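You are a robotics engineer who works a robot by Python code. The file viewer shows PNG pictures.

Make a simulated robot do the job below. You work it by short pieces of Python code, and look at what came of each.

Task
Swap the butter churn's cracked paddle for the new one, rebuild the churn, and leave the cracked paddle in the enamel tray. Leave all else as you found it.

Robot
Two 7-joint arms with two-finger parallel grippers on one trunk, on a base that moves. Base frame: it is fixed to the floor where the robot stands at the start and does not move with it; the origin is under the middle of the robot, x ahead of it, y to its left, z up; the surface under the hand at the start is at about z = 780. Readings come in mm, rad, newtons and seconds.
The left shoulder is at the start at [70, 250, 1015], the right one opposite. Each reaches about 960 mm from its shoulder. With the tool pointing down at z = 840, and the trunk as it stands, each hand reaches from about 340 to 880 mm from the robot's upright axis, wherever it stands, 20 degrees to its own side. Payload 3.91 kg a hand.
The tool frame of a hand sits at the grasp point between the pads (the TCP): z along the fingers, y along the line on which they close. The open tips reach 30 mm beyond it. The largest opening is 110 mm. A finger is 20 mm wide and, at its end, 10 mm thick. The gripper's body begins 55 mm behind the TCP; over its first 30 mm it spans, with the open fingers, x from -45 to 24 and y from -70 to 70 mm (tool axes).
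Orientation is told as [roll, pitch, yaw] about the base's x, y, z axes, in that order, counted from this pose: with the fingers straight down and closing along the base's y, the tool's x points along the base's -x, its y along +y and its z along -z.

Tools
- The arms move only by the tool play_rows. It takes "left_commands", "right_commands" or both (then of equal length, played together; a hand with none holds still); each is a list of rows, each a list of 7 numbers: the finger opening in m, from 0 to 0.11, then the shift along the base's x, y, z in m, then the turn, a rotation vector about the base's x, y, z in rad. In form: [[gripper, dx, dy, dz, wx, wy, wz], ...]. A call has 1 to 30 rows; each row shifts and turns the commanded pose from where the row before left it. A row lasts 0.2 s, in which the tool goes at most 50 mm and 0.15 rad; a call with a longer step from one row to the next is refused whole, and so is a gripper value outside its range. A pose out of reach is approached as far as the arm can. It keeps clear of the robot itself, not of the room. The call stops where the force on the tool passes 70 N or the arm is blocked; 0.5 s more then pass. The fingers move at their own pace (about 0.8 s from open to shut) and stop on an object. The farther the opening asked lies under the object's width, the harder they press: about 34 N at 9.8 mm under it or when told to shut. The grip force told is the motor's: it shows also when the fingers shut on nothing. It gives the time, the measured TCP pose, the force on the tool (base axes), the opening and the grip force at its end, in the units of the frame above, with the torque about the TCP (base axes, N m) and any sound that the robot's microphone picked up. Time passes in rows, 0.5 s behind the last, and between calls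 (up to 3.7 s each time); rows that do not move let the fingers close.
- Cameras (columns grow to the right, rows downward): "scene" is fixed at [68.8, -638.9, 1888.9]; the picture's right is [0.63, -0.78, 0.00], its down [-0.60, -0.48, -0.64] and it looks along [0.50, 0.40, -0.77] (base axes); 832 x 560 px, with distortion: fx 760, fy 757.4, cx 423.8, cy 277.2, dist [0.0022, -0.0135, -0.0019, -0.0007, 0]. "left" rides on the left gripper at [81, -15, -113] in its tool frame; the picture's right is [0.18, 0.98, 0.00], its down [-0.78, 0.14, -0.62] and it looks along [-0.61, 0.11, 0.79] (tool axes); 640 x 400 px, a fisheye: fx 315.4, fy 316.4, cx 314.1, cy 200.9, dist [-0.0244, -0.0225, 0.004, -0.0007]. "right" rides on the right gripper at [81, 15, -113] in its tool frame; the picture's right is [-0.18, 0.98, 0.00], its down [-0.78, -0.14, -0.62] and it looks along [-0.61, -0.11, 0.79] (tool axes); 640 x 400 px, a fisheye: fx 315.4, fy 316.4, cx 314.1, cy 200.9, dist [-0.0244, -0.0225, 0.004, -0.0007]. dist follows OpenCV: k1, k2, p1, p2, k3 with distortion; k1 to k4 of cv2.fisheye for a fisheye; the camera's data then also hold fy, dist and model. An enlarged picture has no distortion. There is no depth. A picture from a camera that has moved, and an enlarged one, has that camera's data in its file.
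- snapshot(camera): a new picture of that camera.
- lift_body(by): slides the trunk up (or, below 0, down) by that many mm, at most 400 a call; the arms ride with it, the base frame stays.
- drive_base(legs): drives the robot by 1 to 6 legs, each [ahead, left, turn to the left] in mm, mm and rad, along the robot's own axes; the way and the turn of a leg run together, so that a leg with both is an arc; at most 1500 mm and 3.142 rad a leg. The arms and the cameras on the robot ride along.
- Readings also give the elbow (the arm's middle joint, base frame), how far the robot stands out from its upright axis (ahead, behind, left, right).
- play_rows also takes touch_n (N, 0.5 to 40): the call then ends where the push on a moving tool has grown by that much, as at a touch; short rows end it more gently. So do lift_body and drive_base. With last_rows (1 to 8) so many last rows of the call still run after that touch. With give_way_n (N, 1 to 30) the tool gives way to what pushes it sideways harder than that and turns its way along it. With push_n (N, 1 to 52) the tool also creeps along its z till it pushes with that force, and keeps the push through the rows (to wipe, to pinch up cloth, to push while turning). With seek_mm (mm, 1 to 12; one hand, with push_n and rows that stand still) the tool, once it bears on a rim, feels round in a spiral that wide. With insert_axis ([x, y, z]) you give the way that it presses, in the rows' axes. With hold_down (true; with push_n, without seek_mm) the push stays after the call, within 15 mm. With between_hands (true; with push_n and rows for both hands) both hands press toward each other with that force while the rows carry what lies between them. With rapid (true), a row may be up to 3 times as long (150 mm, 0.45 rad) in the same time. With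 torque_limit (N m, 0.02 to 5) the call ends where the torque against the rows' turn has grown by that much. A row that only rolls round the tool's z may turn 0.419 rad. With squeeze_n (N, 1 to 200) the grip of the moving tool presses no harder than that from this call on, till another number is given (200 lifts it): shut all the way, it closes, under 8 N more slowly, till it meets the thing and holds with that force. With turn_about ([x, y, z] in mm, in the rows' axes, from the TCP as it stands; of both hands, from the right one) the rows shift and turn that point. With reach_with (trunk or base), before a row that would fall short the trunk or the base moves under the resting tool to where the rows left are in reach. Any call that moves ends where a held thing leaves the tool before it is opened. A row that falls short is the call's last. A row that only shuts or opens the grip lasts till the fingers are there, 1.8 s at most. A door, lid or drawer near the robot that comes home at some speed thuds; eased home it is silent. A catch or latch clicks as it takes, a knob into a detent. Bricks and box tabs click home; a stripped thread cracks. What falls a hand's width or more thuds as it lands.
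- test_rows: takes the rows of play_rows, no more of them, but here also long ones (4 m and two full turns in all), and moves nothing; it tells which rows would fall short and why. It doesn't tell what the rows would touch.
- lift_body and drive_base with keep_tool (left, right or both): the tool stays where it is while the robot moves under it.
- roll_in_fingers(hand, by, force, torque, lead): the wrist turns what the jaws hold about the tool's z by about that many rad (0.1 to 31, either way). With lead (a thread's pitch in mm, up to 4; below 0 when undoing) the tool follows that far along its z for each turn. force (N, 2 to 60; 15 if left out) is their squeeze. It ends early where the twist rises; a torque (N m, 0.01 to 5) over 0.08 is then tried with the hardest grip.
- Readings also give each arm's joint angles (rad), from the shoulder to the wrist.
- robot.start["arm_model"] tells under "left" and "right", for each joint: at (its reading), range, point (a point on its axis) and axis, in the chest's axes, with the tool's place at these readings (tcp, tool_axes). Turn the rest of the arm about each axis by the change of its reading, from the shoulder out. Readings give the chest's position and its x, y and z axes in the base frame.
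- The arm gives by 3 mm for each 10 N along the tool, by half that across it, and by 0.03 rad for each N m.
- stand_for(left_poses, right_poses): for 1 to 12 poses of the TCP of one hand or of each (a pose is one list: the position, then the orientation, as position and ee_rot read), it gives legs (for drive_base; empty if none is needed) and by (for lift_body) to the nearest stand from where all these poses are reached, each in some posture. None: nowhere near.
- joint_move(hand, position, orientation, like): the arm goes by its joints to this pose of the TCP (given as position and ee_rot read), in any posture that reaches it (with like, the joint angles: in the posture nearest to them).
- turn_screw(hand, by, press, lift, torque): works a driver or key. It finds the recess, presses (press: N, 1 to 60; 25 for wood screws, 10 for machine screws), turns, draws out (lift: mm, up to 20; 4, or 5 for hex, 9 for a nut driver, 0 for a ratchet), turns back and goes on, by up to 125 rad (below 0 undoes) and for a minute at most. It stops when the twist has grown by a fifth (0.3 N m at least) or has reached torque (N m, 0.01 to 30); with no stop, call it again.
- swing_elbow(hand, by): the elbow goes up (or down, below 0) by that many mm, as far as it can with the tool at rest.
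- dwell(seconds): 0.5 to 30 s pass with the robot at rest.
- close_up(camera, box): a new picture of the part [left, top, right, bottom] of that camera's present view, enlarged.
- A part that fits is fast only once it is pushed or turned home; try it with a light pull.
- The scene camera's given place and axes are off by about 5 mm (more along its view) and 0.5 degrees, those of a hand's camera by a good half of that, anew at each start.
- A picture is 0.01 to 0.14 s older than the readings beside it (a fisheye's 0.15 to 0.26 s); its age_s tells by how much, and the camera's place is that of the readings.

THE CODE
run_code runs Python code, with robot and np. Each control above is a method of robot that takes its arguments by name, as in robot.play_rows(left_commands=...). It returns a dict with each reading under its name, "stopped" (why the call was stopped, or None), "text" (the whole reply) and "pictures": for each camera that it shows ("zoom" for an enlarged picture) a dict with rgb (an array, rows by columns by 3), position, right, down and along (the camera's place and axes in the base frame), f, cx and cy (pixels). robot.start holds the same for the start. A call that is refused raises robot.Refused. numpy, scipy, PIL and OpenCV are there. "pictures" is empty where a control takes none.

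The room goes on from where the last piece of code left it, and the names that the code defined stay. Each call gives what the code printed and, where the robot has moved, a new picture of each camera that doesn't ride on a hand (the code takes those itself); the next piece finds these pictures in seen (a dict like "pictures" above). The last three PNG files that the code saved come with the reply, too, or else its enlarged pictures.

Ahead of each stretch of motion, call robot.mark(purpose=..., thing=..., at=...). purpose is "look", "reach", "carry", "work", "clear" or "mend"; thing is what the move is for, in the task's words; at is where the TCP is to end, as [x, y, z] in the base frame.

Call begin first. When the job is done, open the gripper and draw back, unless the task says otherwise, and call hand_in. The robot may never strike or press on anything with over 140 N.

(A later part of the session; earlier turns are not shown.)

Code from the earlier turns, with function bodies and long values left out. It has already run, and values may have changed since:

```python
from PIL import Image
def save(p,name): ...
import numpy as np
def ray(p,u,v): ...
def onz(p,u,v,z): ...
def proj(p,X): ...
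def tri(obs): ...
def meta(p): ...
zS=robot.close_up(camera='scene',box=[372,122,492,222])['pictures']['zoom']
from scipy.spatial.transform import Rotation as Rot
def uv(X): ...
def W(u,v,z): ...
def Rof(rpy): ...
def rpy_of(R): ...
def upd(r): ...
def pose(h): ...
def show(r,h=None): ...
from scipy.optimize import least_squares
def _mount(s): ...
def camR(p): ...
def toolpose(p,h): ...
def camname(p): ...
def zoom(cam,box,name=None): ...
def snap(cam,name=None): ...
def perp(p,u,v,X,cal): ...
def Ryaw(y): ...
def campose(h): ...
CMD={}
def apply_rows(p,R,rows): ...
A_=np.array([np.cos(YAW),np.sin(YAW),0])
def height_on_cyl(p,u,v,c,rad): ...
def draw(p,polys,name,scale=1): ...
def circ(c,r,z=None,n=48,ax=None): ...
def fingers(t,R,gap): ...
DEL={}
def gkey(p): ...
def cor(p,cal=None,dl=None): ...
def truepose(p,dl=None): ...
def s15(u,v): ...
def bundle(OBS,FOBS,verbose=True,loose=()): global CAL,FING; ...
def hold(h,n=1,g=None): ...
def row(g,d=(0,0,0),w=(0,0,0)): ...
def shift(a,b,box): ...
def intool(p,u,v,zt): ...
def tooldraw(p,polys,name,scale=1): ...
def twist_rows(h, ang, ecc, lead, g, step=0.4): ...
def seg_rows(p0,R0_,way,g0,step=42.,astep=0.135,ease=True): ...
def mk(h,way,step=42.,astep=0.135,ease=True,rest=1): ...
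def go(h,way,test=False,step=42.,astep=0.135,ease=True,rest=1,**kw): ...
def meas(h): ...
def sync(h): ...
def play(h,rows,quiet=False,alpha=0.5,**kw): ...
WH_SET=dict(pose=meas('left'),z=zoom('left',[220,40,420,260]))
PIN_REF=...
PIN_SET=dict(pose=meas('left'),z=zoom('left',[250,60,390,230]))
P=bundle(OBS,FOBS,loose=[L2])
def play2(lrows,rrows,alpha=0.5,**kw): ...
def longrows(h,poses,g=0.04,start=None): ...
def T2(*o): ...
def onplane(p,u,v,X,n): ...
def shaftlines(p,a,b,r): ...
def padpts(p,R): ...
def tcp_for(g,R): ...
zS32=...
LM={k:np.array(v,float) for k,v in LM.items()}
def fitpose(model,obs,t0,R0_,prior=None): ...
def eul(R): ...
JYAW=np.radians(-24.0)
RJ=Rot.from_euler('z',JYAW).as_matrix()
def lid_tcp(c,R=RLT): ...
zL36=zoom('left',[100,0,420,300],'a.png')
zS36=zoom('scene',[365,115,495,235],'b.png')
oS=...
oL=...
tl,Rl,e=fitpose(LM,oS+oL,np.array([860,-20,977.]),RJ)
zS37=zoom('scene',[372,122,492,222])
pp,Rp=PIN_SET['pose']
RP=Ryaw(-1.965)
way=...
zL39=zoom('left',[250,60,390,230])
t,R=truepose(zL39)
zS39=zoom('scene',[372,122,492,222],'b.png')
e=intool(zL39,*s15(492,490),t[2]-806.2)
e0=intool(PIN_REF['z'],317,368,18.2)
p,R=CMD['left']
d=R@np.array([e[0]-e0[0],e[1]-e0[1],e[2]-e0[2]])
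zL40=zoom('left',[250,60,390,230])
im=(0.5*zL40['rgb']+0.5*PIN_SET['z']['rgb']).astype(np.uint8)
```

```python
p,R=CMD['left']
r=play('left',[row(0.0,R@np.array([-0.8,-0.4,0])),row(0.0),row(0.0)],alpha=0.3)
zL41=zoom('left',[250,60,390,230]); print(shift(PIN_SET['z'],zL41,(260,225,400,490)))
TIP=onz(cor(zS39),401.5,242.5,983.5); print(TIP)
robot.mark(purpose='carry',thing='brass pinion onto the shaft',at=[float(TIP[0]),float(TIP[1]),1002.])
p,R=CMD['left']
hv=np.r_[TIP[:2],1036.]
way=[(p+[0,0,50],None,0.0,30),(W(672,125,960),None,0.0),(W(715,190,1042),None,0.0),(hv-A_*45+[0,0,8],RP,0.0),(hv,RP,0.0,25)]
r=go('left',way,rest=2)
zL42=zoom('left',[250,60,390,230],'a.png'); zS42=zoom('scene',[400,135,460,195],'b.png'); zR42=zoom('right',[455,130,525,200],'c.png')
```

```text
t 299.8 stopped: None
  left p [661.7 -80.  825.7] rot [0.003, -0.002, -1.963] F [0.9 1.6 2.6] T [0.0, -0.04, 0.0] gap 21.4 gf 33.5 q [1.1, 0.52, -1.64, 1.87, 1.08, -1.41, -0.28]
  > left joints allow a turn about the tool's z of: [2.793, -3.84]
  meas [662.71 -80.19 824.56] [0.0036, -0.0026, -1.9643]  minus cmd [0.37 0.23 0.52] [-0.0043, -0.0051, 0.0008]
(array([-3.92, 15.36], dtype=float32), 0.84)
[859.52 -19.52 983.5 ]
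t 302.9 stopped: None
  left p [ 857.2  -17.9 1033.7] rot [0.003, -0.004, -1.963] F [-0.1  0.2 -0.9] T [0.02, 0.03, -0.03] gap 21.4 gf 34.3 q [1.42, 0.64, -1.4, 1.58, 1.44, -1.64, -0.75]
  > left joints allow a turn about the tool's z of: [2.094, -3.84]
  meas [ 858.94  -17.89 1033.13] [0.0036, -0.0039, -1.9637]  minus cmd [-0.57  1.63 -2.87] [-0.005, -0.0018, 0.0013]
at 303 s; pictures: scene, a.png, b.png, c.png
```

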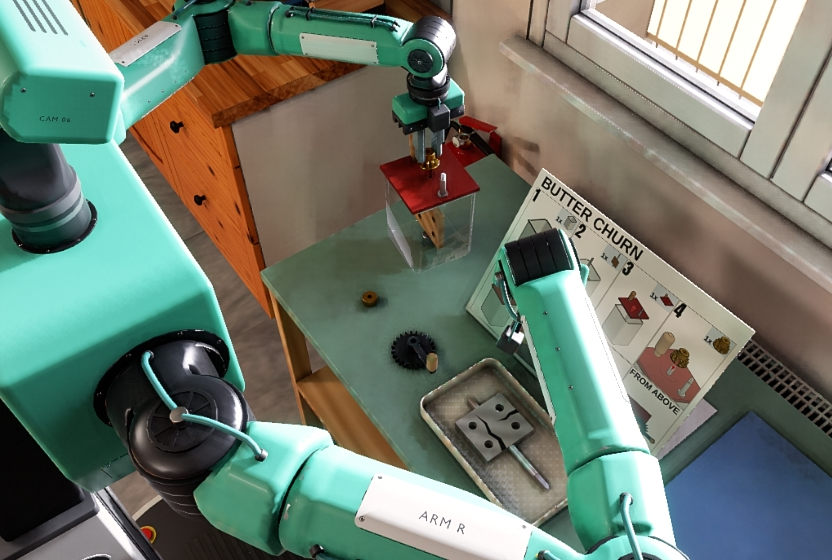

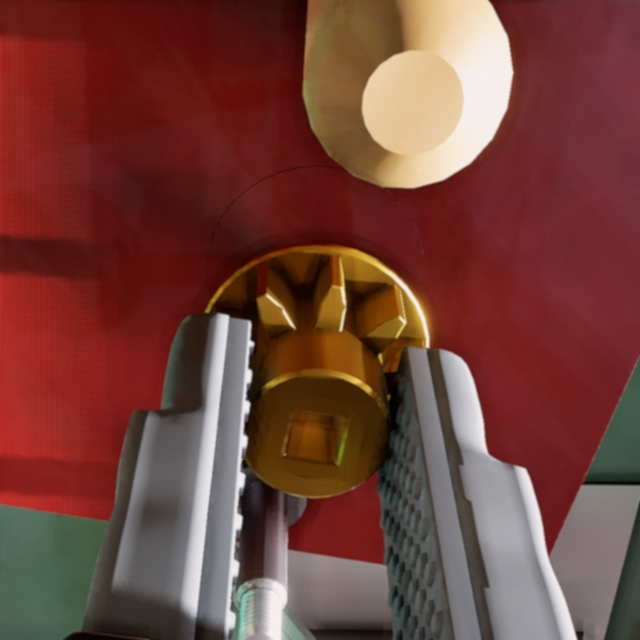

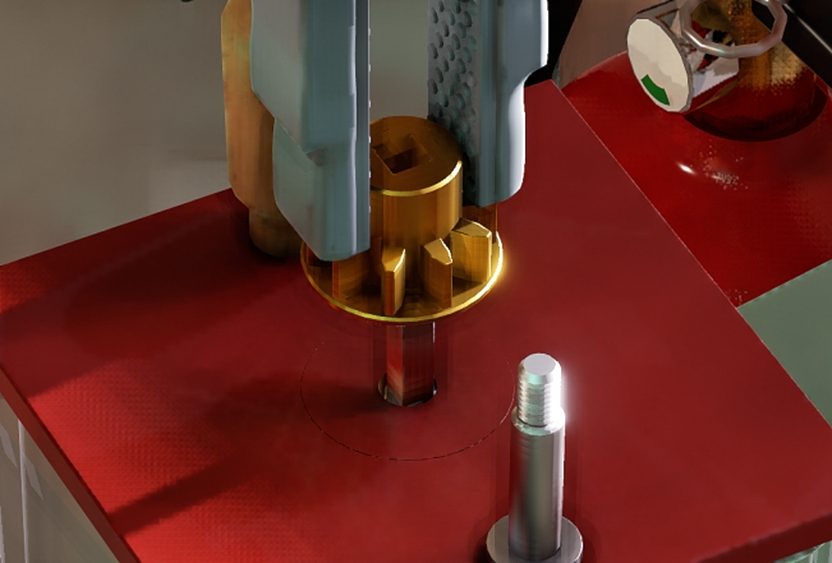

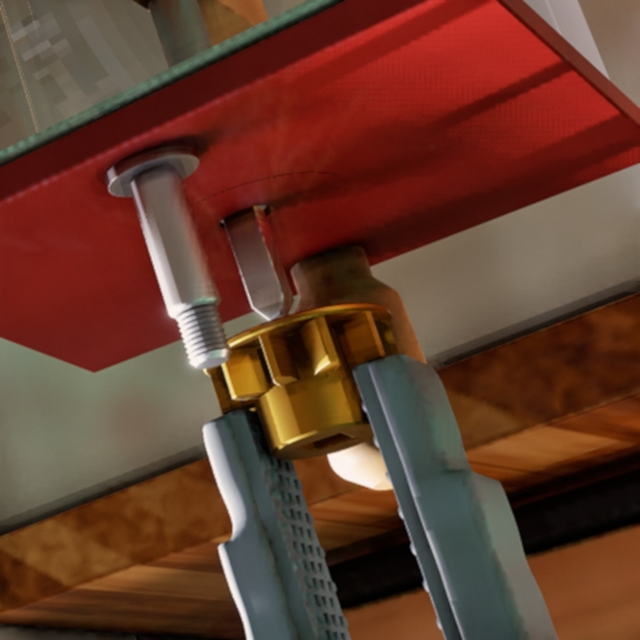

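```python
def fitflat(obs,z=956.6,t0=(860,-20)):
    qs={id(p):cor(p) for k,p,u,v in obs}
    def res(x):
        R=Rot.from_euler('z',x[2]).as_matrix(); r=[]
        for k,p,u,v in obs:
            o,d=ray(qs[id(p)],u,v); X=np.r_[x[:2],z]+R@LM[k]; r+=list((X-o)-d*((X-o)@d))
        return np.array(r)
    s=least_squares(res,[*t0,JYAW]); return np.r_[s.x[:2],z],Rot.from_euler('z',s.x[2]).as_matrix(),np.linalg.norm(s.fun.reshape(-1,3),axis=1)
LT,LR,e=fitflat([(k,zS39,*x) for k,x in dict(cNL=(122,244),cFL=(487,122),cFR=(684,370),cNR=(307,507),hole=(400,306),stud=(479,291),knob=(327,66)).items()]); print(LT,eul(LR),e)
def lidpt(k): return LT+LR@LM[k]
def register(p,obs):
    # obs: (world point,u,v,picture); small pose change of the hand that carries the camera
    key=gkey(p)
    def res(x):
        r=[]
        for X,u,v,pic in obs:
            o,d=ray(cor(pic,None,{key:x}),u,v); r+=list(((X-o)-d*((X-o)@d))/0.25)
        return np.array(r+list(x[:3]/1.5)+list(x[3:]/0.003))
    s=least_squares(res,np.zeros(6),x_scale=[1,1,1,.002,.002,.002]); DEL[key]=s.x
    print('reg',p['cam'],s.x[:3],s.x[3:]*1000,np.linalg.norm(s.fun[:-6].reshape(-1,3),axis=1)*0.25)
zL42w=zoom('left',[190,10,470,290]); draw(zL42w,[[lidpt(k)] for k in LM],'a.png',1.5)
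draw(zR42,[[lidpt(k)] for k in LM]+[[TIP]],'b.png',1.5)
```

```text
[859.21 -19.33 956.6 ] [  0.     0.   -24.28] [0.24 0.33 0.38 0.25 0.02 0.39 0.56]
at 303 s; pictures: a.png, b.png
```

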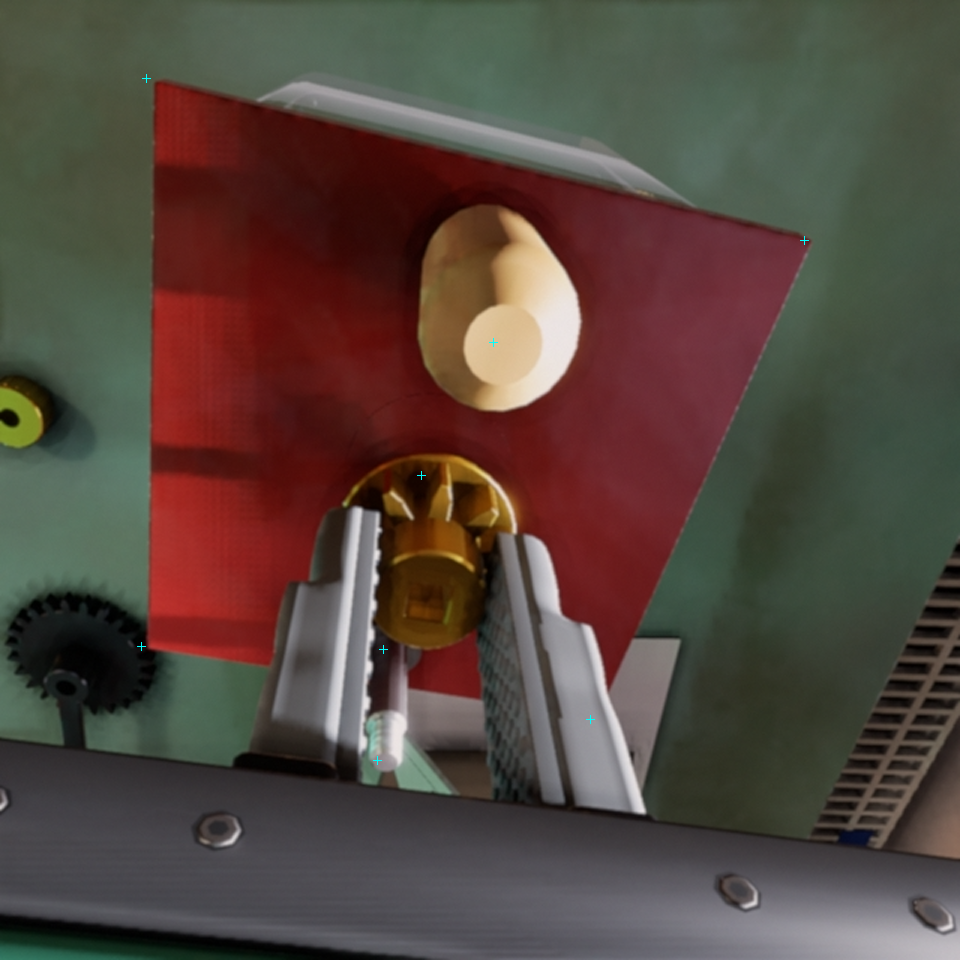

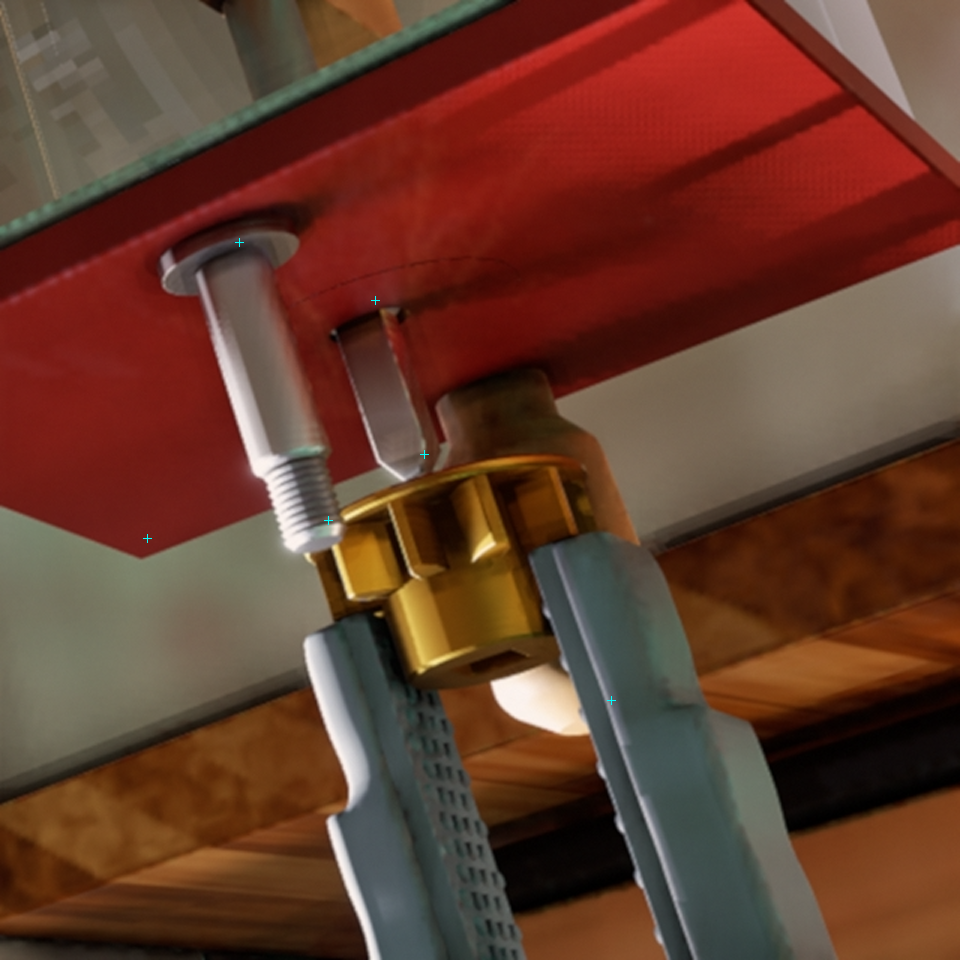

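```python
register(zL42w,[(lidpt(k),*s15(*x),zL42w) for k,x in dict(cNL=(155,82),cFL=(811,241),cNR=(149,646),knob=(503,345),stud=(386,759)).items()])
register(zR42,[(lidpt(k),*s15(*x),zR42) for k,x in dict(sbase=(230,261),hole=(367,323),stud=(314,541),cFL=(142,558)).items()])
pt,e=T2((zS42,401,158),(zR42,*s15(498,662)),(zL42,315,437)); print('pinion top',pt,e)
tp,e=T2((zS39,401.5,242.5),(zR42,*s15(414,475))); print('tip',tp,e,TIP)
cs=[onz(cor(zL42),u,v,pt[2]) for u,v in[(289,410),(349,418),(340,466),(281,458)]]
print('hole yaw',[round(np.degrees(np.arctan2(*(cs[(i+1)%4]-cs[i])[[1,0]]))%90-90,1) for i in range(4)])
a,b=onz(cor(zS32),355,185,893),onz(cor(zS32),453,314,893); print('blade yaw',np.degrees(np.arctan2(*(a-b)[[1,0]]))-90,np.linalg.norm(a-b))
t,R=truepose(zL42); print('tool',t,rpy_of(R)*1000,'pinion in tool',R.T@(pt-t))
zS42b=zoom('scene',[395,195,465,260],'c.png')
draw(zS42,[circ(pt,10.8),circ(pt-[0,0,24.5],18.5),[tp]],'a.png',1.5); draw(zL42,[circ(pt,10.8),circ(pt-[0,0,24.5],18.5)],'b.png',1.5)
```

```text
reg left [-1.62  0.94  0.82] [-1.68  0.64 -2.64] [0.19 0.05 0.1  0.08 0.15]
reg right [-1.7   1.34 -0.4 ] [-5.04  2.72 -0.09] [0.32 0.31 0.38 0.22]
pinion top [ 858.02  -18.01 1015.23] [0.62, 0.74, 0.61]
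tip [859.64 -19.42 983.35] [0.0, 0.0] [859.52 -19.52 983.5 ]
hole yaw [np.float64(-21.5), np.float64(-20.1), np.float64(-21.9), np.float64(-21.0)]
blade yaw -23.19459227053656 95.98850802385444
tool [ 859.07  -16.94 1033.39] [    4.26    -5.58 -1967.13] pinion in tool [-1.29 -0.63 18.16]
at 303 s; pictures: c.png, a.png, b.png
```

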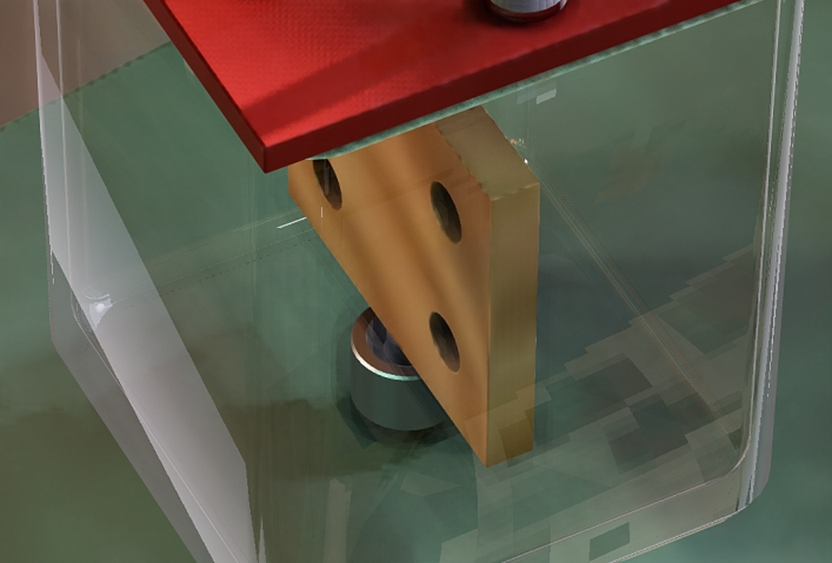

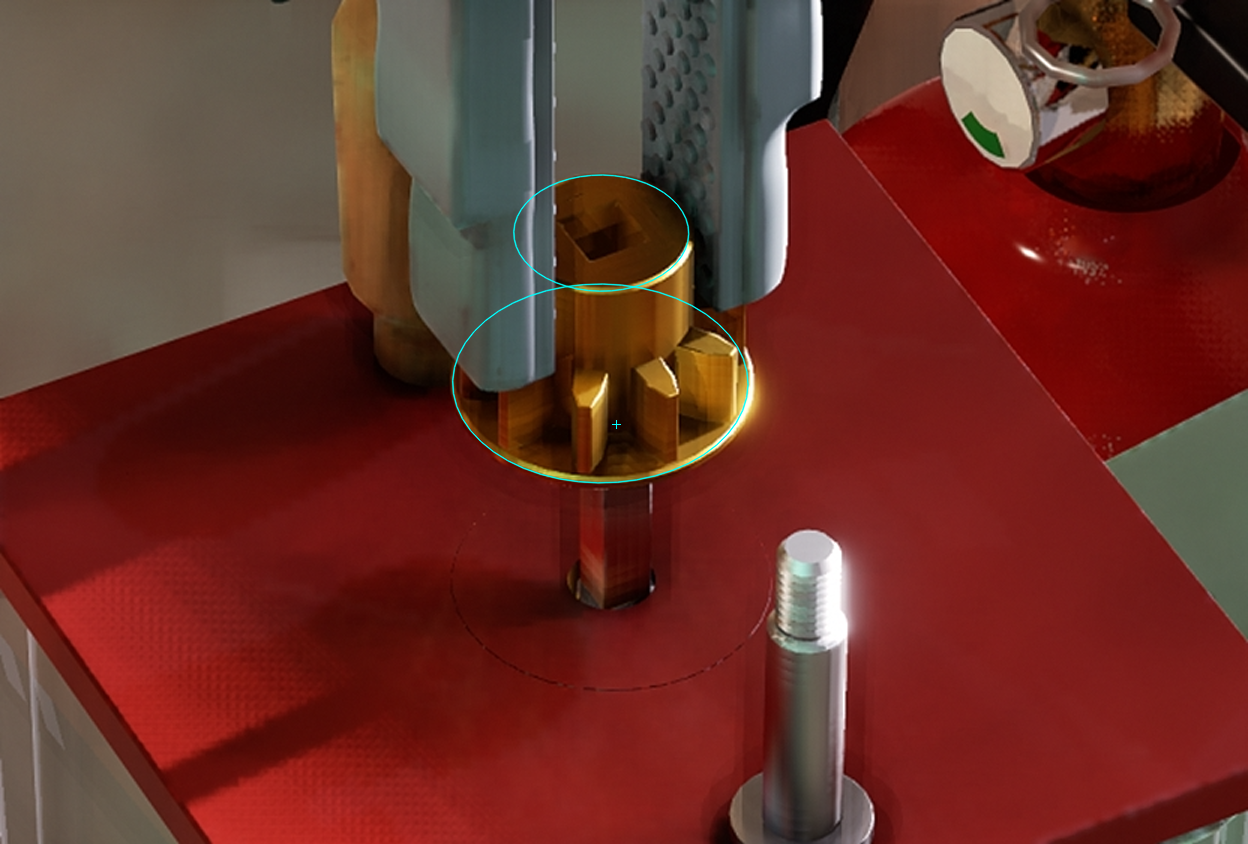

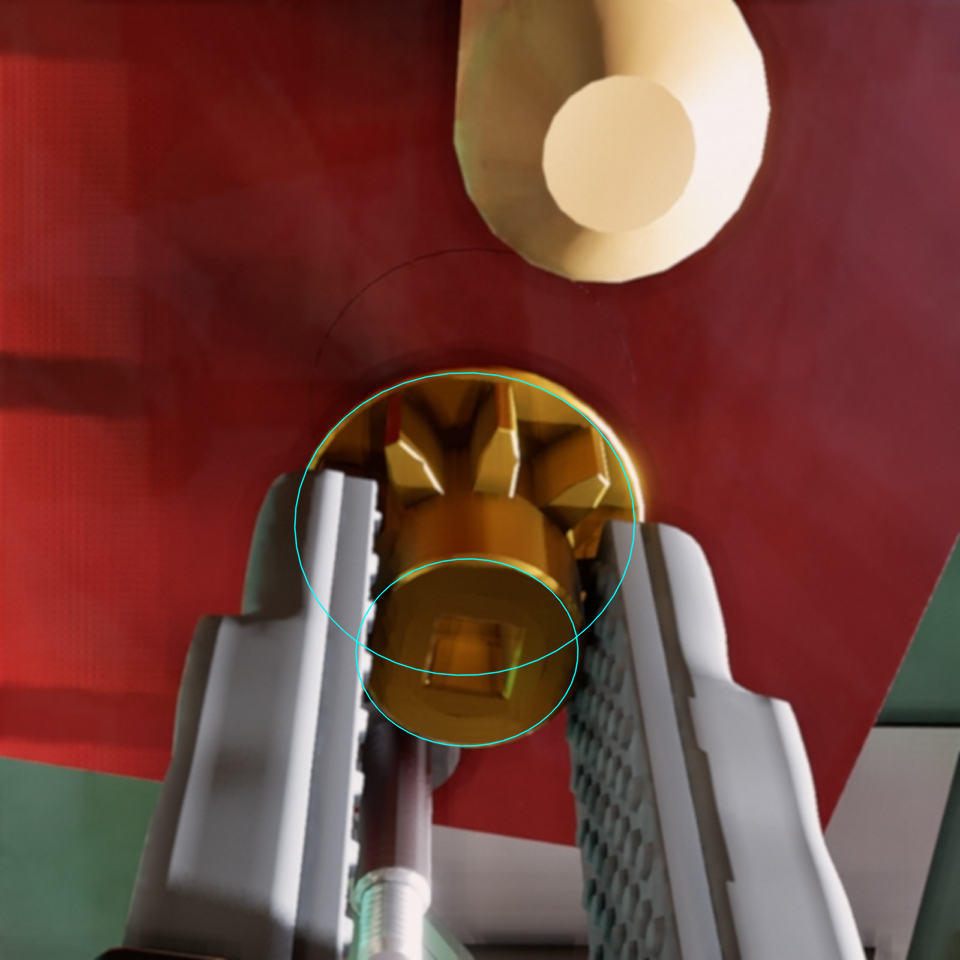

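```python
r=play('left',[row(0,(1.2,-1.25,-1.5),(0.002,0,-0.038)),row(0,(0,0,-2))]+[row(0,(0,0,-3))]*11,touch_n=3.5)
zL43=zoom('left',[250,90,390,230],'a.png'); zS43=zoom('scene',[400,135,460,195],'b.png'); zR43=zoom('right',[455,130,525,200],'c.png')
```

```text
t 306.3 stopped: stopped in row 13 (left hand): the force on the tool changed by as much as was asked; the commanded pose now lies on the row's line, as far along as the tool got
  left p [ 861.8  -20.2 1002.5] rot [0.0, -0.003, -2.001] F [ 0.   0.2 -0.4] T [0.0, 0.01, -0.01] gap 21.4 gf 33.9 q [1.4, 0.63, -1.44, 1.56, 1.43, -1.59, -0.8]
  > left joints allow a turn about the tool's z of: [2.094, -3.84]
  > stopped in row 13 (left hand): the force on the tool changed by as much as was asked; the commanded pose now lies on the row's line, as far along as the tool got
  meas [ 861.5   -20.12 1001.56] [0.0005, -0.0034, -2.0012]  minus cmd [ 1.07 -0.16  3.49] [-0.0028, 0.0018, 0.0012]
at 306 s; pictures: scene, a.png, b.png, c.png
```

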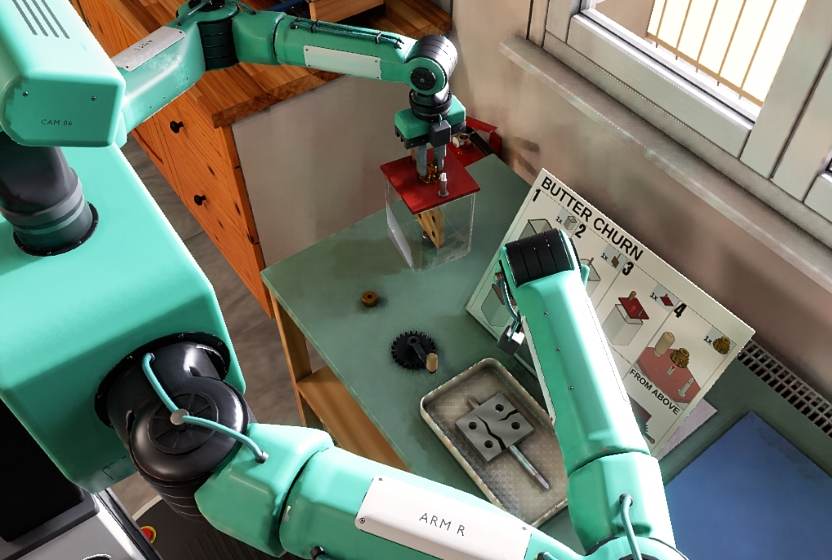

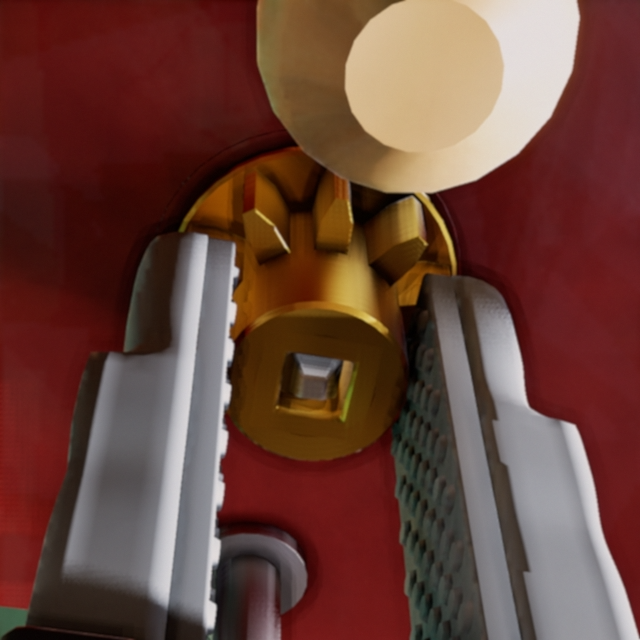

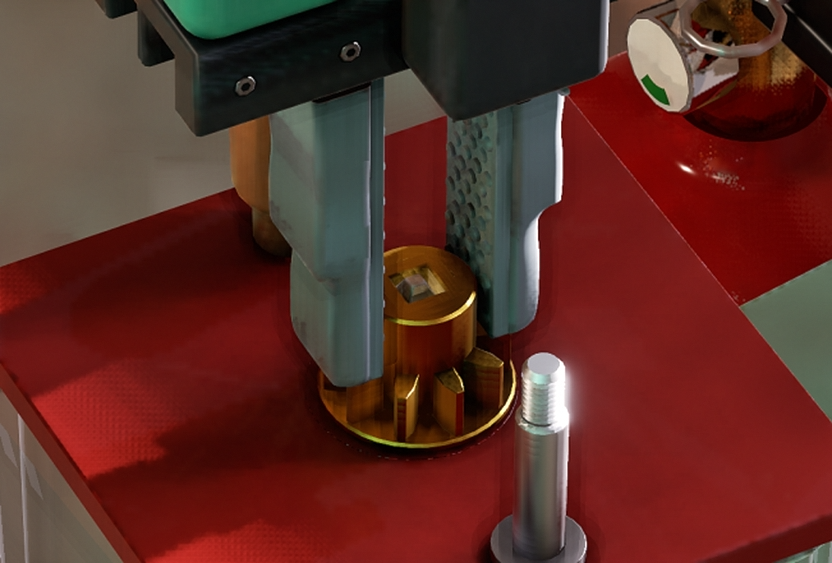

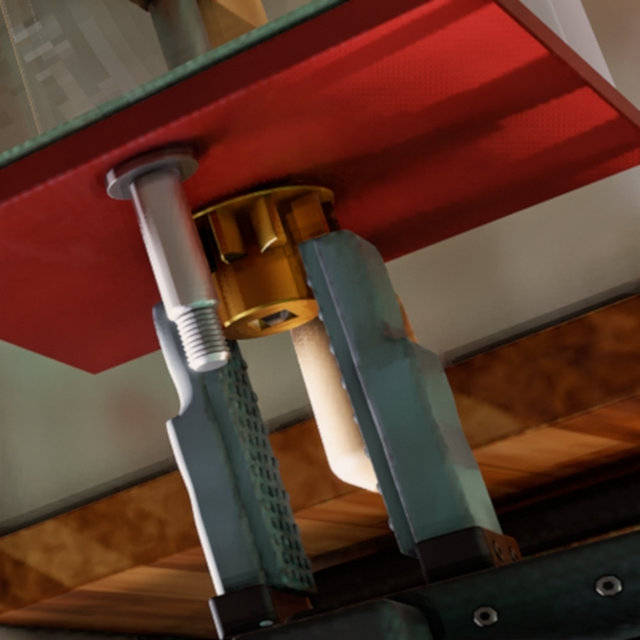

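```python
r=play('left',[row(0,(0,0,-0.8)),row(0),row(0.038),row(0.038)],quiet=True)
zL44=zoom('left',[250,90,390,230],'c.png')
p,R=CMD['left']; pw,Rw=WH_SET['pose']; RW=Ryaw(-1.973); print(pw)
robot.mark(purpose='reach',thing='crank wheel',at=[float(x) for x in pw+[0,0,2]])
way=[(p+[0,0,50],None,0.038,28),(W(725,160,1055),RW,0.038),(W(668,60,965),RW,0.038),(pw+[0,0,62],RW,0.038),(pw+[0,0,46],RW,0.038,20)]
r=go('left',way,rest=2)
zL45=zoom('left',[220,40,420,260]); t,R=truepose(zL45)
tooldraw(zL45,[circ([0,0,t[2]-812],11),[[0,0,t[2]-812]]],'a.png',1.5)
zS45=zoom('scene',[372,122,492,222],'b.png')
```

```text
[ 639.7  -159.64  820.81]
t 310.5 stopped: None
  left p [ 637.4 -158.8  869. ] rot [-0.003, 0.004, -1.981] F [ 0.7 -0.8  0.7] T [0.03, 0.01, 0.03] gap 37.5 gf 0.1 q [1.19, 0.32, -1.63, 1.81, 1.17, -1.49, -0.18]
  > left joints allow a turn about the tool's z of: [2.793, -3.491]
  meas [ 637.44 -159.45  868.31] [-0.0015, 0.0032, -1.9799]  minus cmd [-2.26  0.19  1.5 ] [0.0035, 0.0001, -0.0069]
at 311 s; pictures: scene, c.png, a.png, b.png
```

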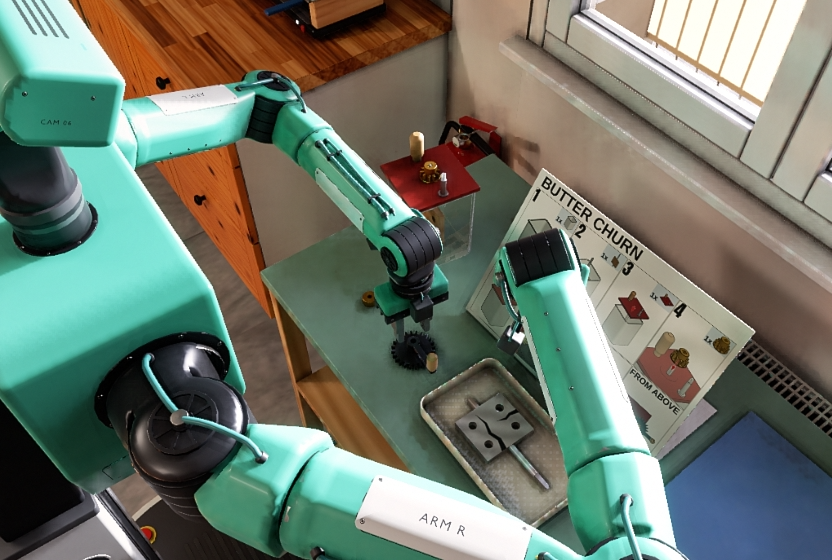

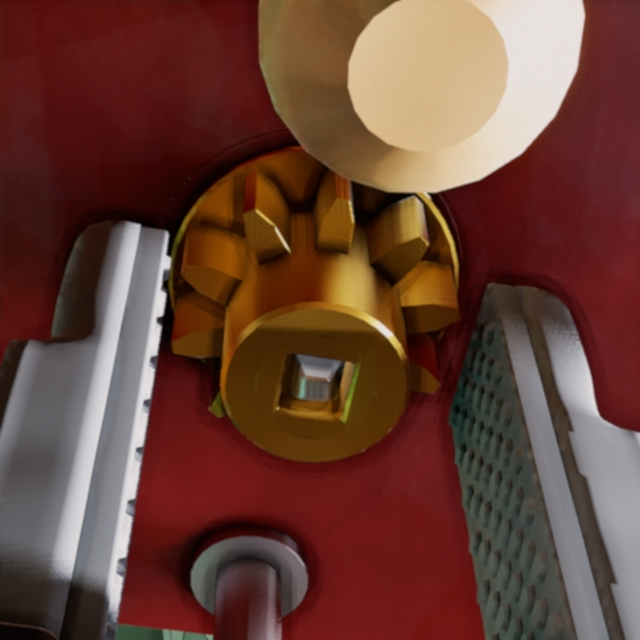

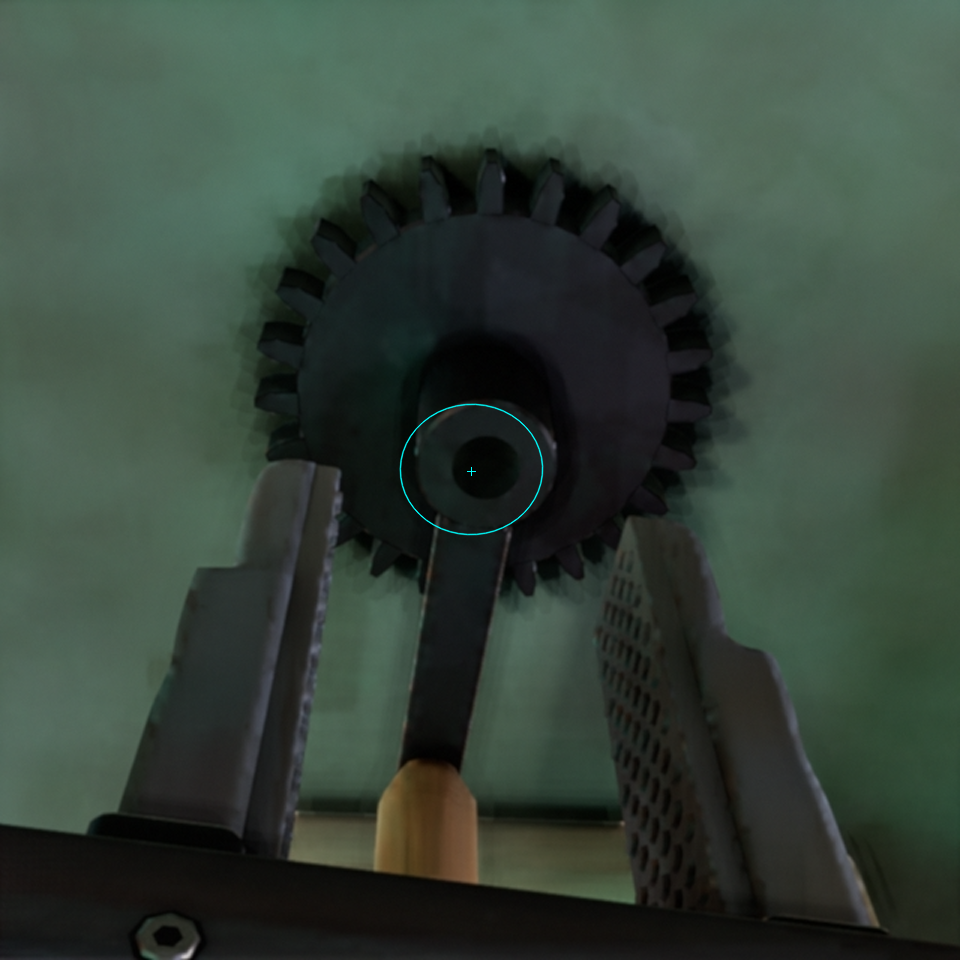

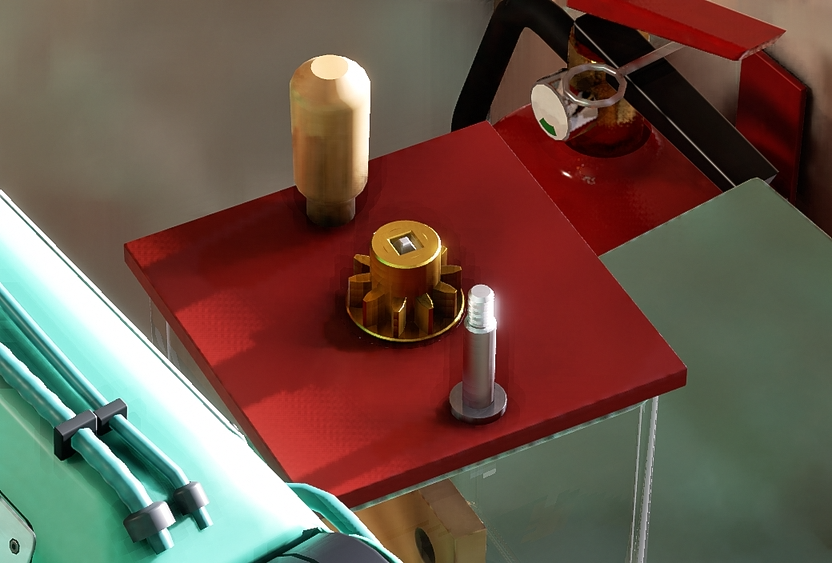

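```python
zR45=zoom('right',[455,130,525,200])
LT,LR,e=fitflat([(k,zS45,*x) for k,x in dict(cNL=(124,244),cFL=(489,122),cFR=(686,370),stud=(481,291),knob=(329,66)).items()]); print(LT,eul(LR),e)
print(shift(zR42,zR45,(95,140,200,200)),shift(zR43,zR45,(95,140,200,200)),shift(zR43,zR45,(215,180,295,335)))
draw(zR45,[[lidpt(k)] for k in LM],'a.png',1.5)
e=intool(zL45,*s15(485,467),t[2]-812); print(e)
p,R=CMD['left']; d=R@np.array([e[0]-0.3,e[1],e[2]-11.5]); print(d)
r=play('left',[row(0.038,d*[0.6,0.6,0.35],(0,0,0.004)),row(0.038,d*[0.4,0.4,0.4]),row(0.038,d*[0,0,0.25]),row(0.038),row(0.038)])
zL46=zoom('left',[220,40,420,260])
im=(0.5*zL46['rgb']+0.5*WH_SET['z']['rgb']).astype(np.uint8); Image.fromarray(im).point(lambda v:int(255*(v/255)**0.6)).save('b.png'); print(shift(WH_SET['z'],zL46,(140,150,500,300)))
```

```text
[859.58 -19.75 956.6 ] [  0.     0.   -24.37] [0.15 0.3  0.24 0.52 0.54]
(array([-1.37, -1.97], dtype=float32), 0.92) (array([-0.59, -4.57], dtype=float32), 0.95) (array([-0.51, -4.74], dtype=float32), 0.83)
[ 1.09  2.   55.61]
[  2.15   0.01 -44.11]
t 311.8 stopped: None
  left p [ 640.  -160.9  823. ] rot [-0.004, 0.005, -1.971] F [-0.8 -0.5  0.2] T [-0.01, 0.03, 0.0] gap 37.5 gf 0.1 q [1.13, 0.3, -1.66, 1.73, 1.11, -1.43, -0.2]
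  > left joints allow a turn about the tool's z of: [2.967, -3.84]
  meas [ 640.36 -160.22  822.93] [-0.0029, 0.0044, -1.9702]  minus cmd [-0.36 -0.68 -0.51] [0.0035, 0.0009, 0.0023]
(array([-6.62, -7.26], dtype=float32), 0.9)
at 312 s; pictures: scene, a.png, b.png
```

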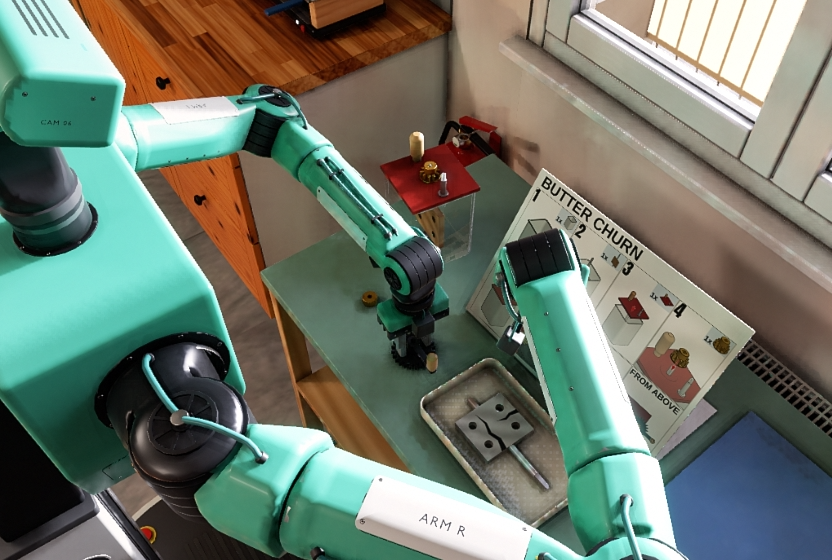

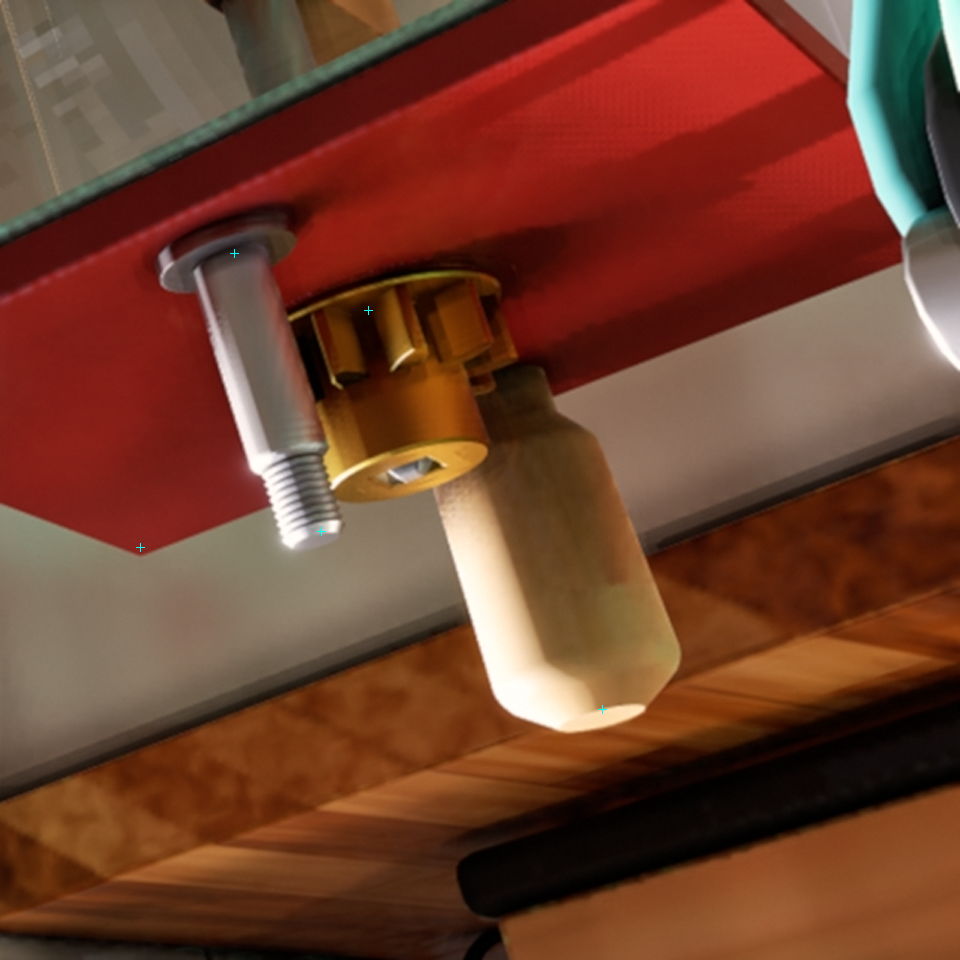

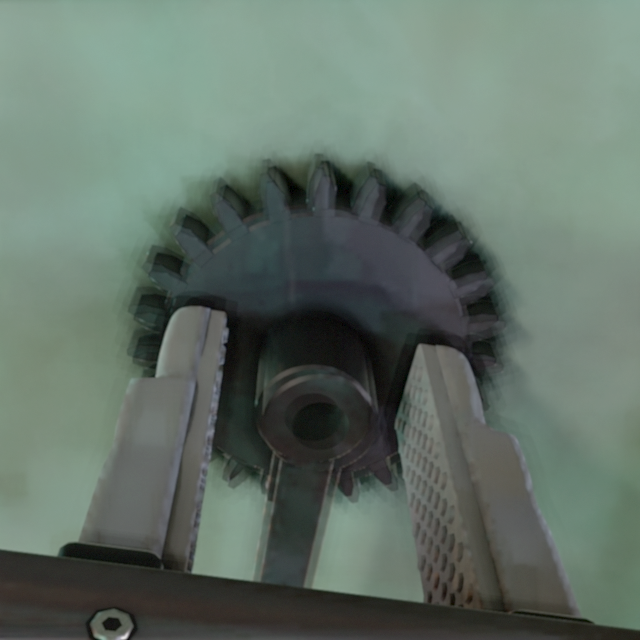

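```python
p,R=CMD['left']
r=play('left',[row(0.0,R@np.array([0.3,-0.8,0])),row(0.0),row(0.0)],alpha=0.3)
STUD=lidpt('stud'); print(STUD)
robot.mark(purpose='carry',thing='crank wheel onto its stud',at=[float(STUD[0]),float(STUD[1]),1003.5])
p,R=CMD['left']; hv=np.r_[STUD[:2],1056.]; RW=Ryaw(-1.985)
way=[(p+[0,0,55],None,0.0,30),(W(665,55,975),None,0.0),(W(700,125,1064),RW,0.0),(hv-A_*35+[0,0,8],RW,0.0),(hv,RW,0.0,25)]
r=go('left',way,rest=2)
zL47=zoom('left',[190,10,470,290]); draw(zL47,[[lidpt(k)] for k in LM],'a.png',1.5)
zS47=zoom('scene',[405,135,485,205],'b.png'); zR47=zoom('right',[440,125,520,205],'c.png')
```

```text
t 312.7 stopped: None
  left p [ 639.6 -160.6  823. ] rot [-0.005, 0.006, -1.971] F [ 1.7 -0.4  2. ] T [0.08, -0.17, 0.01] gap 21.6 gf 34.5 q [1.13, 0.3, -1.66, 1.74, 1.11, -1.43, -0.2]
  > left joints allow a turn about the tool's z of: [2.967, -3.84]
  meas [ 639.98 -159.9   822.91] [-0.0035, 0.0051, -1.9698]  minus cmd [ 0.06 -0.61 -0.27] [0.0026, 0.0008, 0.0015]
[ 838.53  -66.21 1004.9 ]
t 315.6 stopped: None
  left p [ 840.1  -66.4 1055.1] rot [0.003, 0.0, -1.989] F [ 1.  -0.1 -3.3] T [0.05, -0.03, 0.01] gap 21.6 gf 34.4 q [1.46, 0.54, -1.4, 1.57, 1.46, -1.68, -0.69]
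  > left joints allow a turn about the tool's z of: [2.269, -3.665]
  meas [ 840.69  -66.64 1055.28] [0.0036, 0.0, -1.9878]  minus cmd [ 2.15 -0.43 -0.72] [-0.0014, -0.0033, -0.0028]
at 316 s; pictures: scene, a.png, b.png, c.png
```

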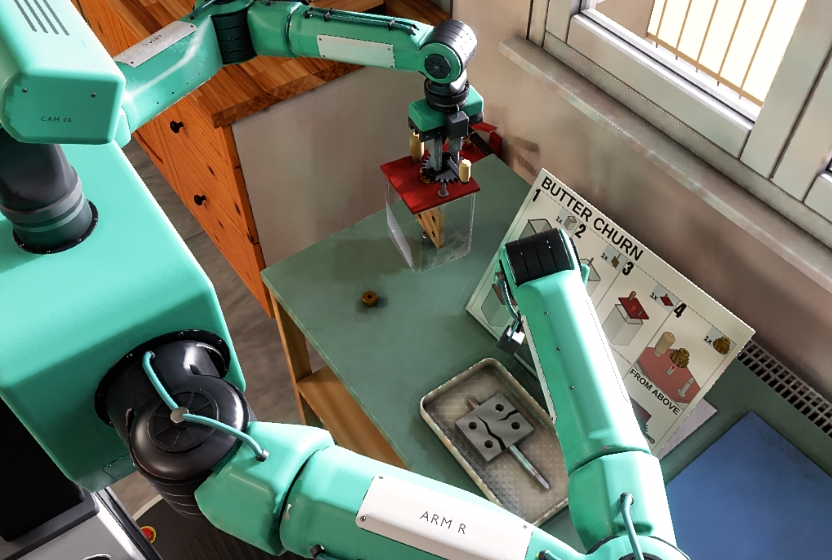

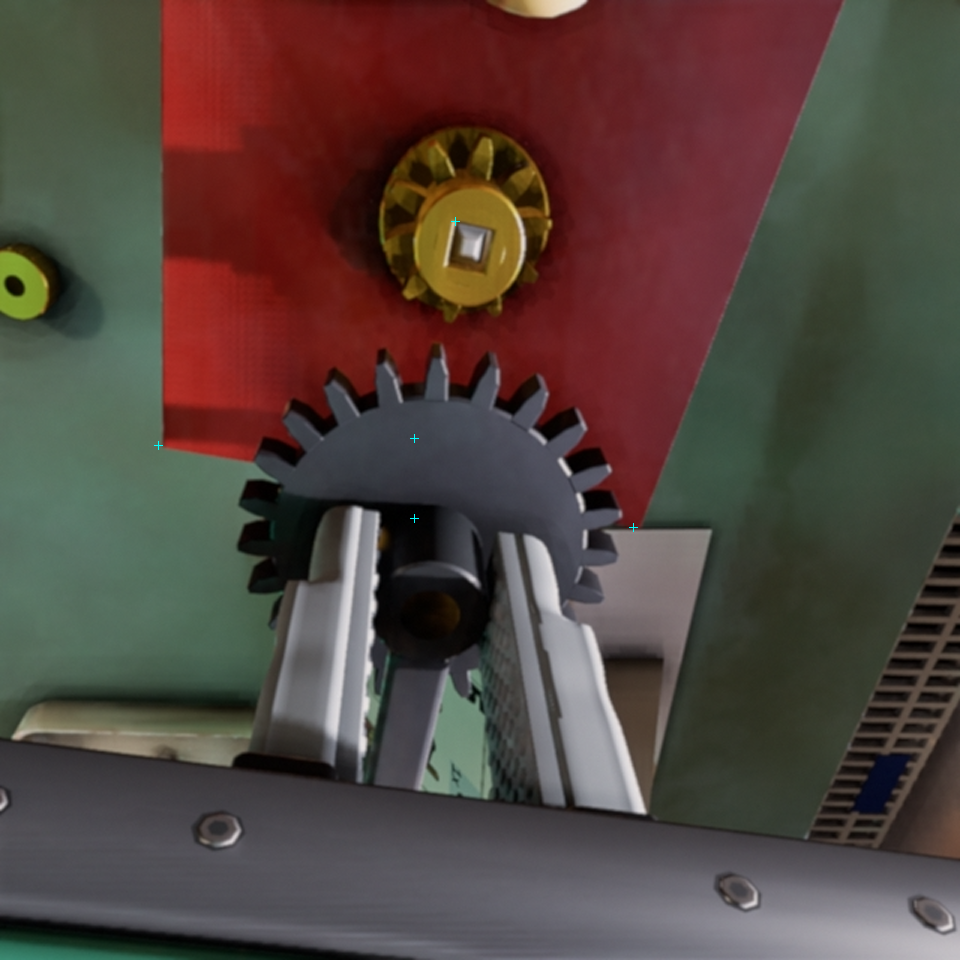

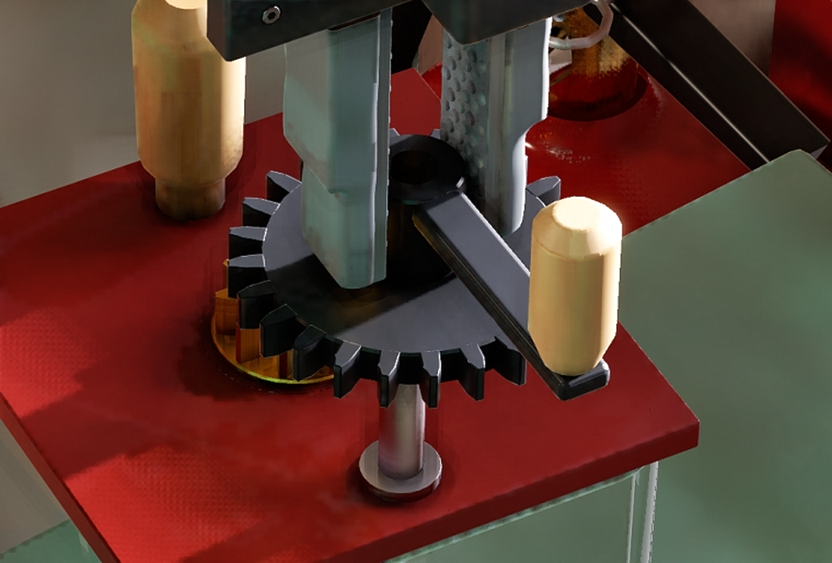

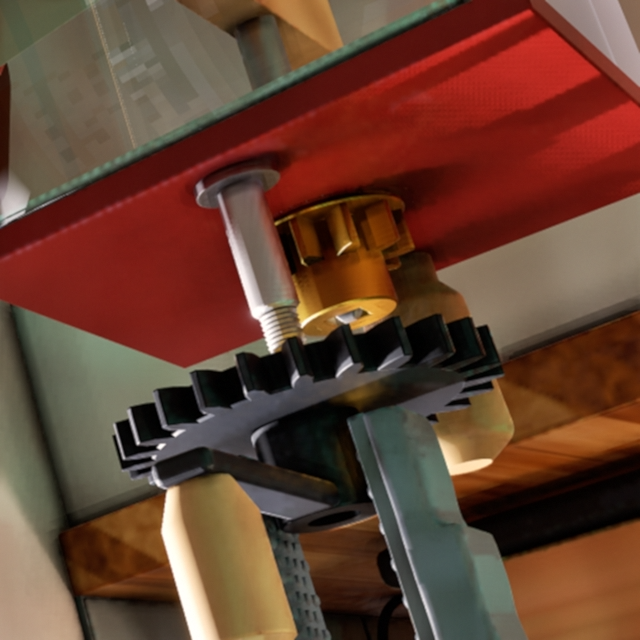

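```python
PT=onz(cor(zS45),406,243.5,983.5); STUD=onz(cor(zS45),481,291,1005.3); print(PT,STUD)
register(zL47,[(lidpt('cNR'),*s15(163,446),zL47),(lidpt('cFR'),*s15(637,531),zL47),(PT,*s15(469,246),zL47)])
register(zR47,[(lidpt('sbase'),238,187,zR47),(lidpt('cFL'),185,367,zR47),(PT,350,316,zR47)])
hb,e=T2((zL47,*s15(430,615)),(zS47,412,166),(zR47,331,521)); print('hub top',hb,e)
t,R=truepose(zL47); print('tool',t,rpy_of(R)*1000,'hub in tool',R.T@(hb-t))
def gear(c,z,n,r0,r1,ph):
    return [[np.r_[c[:2],z]+r*np.array([np.cos(ph+2*np.pi*i/n),np.sin(ph+2*np.pi*i/n),0]) for r in(r0,r1)] for i in range(n)]
zf=hb[2]-24
tt=[onz(cor(zL47),*s15(u,v),zf) for u,v in[(386,364),(438,359),(491,368)]]
print('wheel teeth',[(round(np.degrees(np.arctan2(*(x-hb)[[1,0]])),1),round(np.linalg.norm((x-hb)[:2]),1)) for x in tt])
tp=[onz(cor(zL47),*s15(u,v),968.5) for u,v in[(407,296),(449,319),(496,313),(534,277),(550,225),(535,170),(488,140),(437,144),(395,182)]]
print('pinion teeth',[(round(np.degrees(np.arctan2(*(x-PT)[[1,0]])),1),round(np.linalg.norm((x-PT)[:2]),1)) for x in tp])
print('line of centres',np.degrees(np.arctan2(*(PT-STUD)[[1,0]])),np.linalg.norm((PT-STUD)[:2]))
ph=np.arctan2(*(tt[1]-hb)[[1,0]])
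draw(zS47,[circ(hb,11),circ(hb,31.5,zf),[STUD]]+gear(hb,zf,24,31.5,38.3,ph),'a.png',1.5)
draw(zL47,[circ(hb,11),circ(hb,31.5,zf)]+gear(hb,zf,24,31.5,38.3,ph),'b.png',1.5)
```

```text
[860.04 -20.91 983.5 ] [ 838.44  -66.92 1005.3 ]
reg left [-1.02 -0.21 -0.68] [4.85 1.38 1.31] [0.44 0.59 0.75]
reg right [-0.89  1.12 -0.58] [-1.13  3.61 -1.59] [0.36 0.17 0.22]
hub top [ 840.9   -66.54 1044.17] [0.51, 0.47, 0.97]
tool [ 840.25  -67.09 1054.77] [    0.94     3.97 -1985.26] hub in tool [ 0.72  0.36 10.6 ]
wheel teeth [(np.float64(88.9), np.float64(38.4)), (np.float64(75.1), np.float64(38.3)), (np.float64(60.7), np.float64(38.2))]
pinion teeth [(np.float64(-150.2), np.float64(17.7)), (np.float64(-114.3), np.float64(17.4)), (np.float64(-78.3), np.float64(17.5)), (np.float64(-41.6), np.float64(17.6)), (np.float64(-7.0), np.float64(18.2)), (np.float64(27.8), np.float64(18.6)), (np.float64(64.0), np.float64(18.0)), (np.float64(97.5), np.float64(18.1)), (np.float64(132.7), np.float64(18.3))]
line of centres 64.85329453647664 50.82208188546575
at 316 s; pictures: a.png, b.png
```

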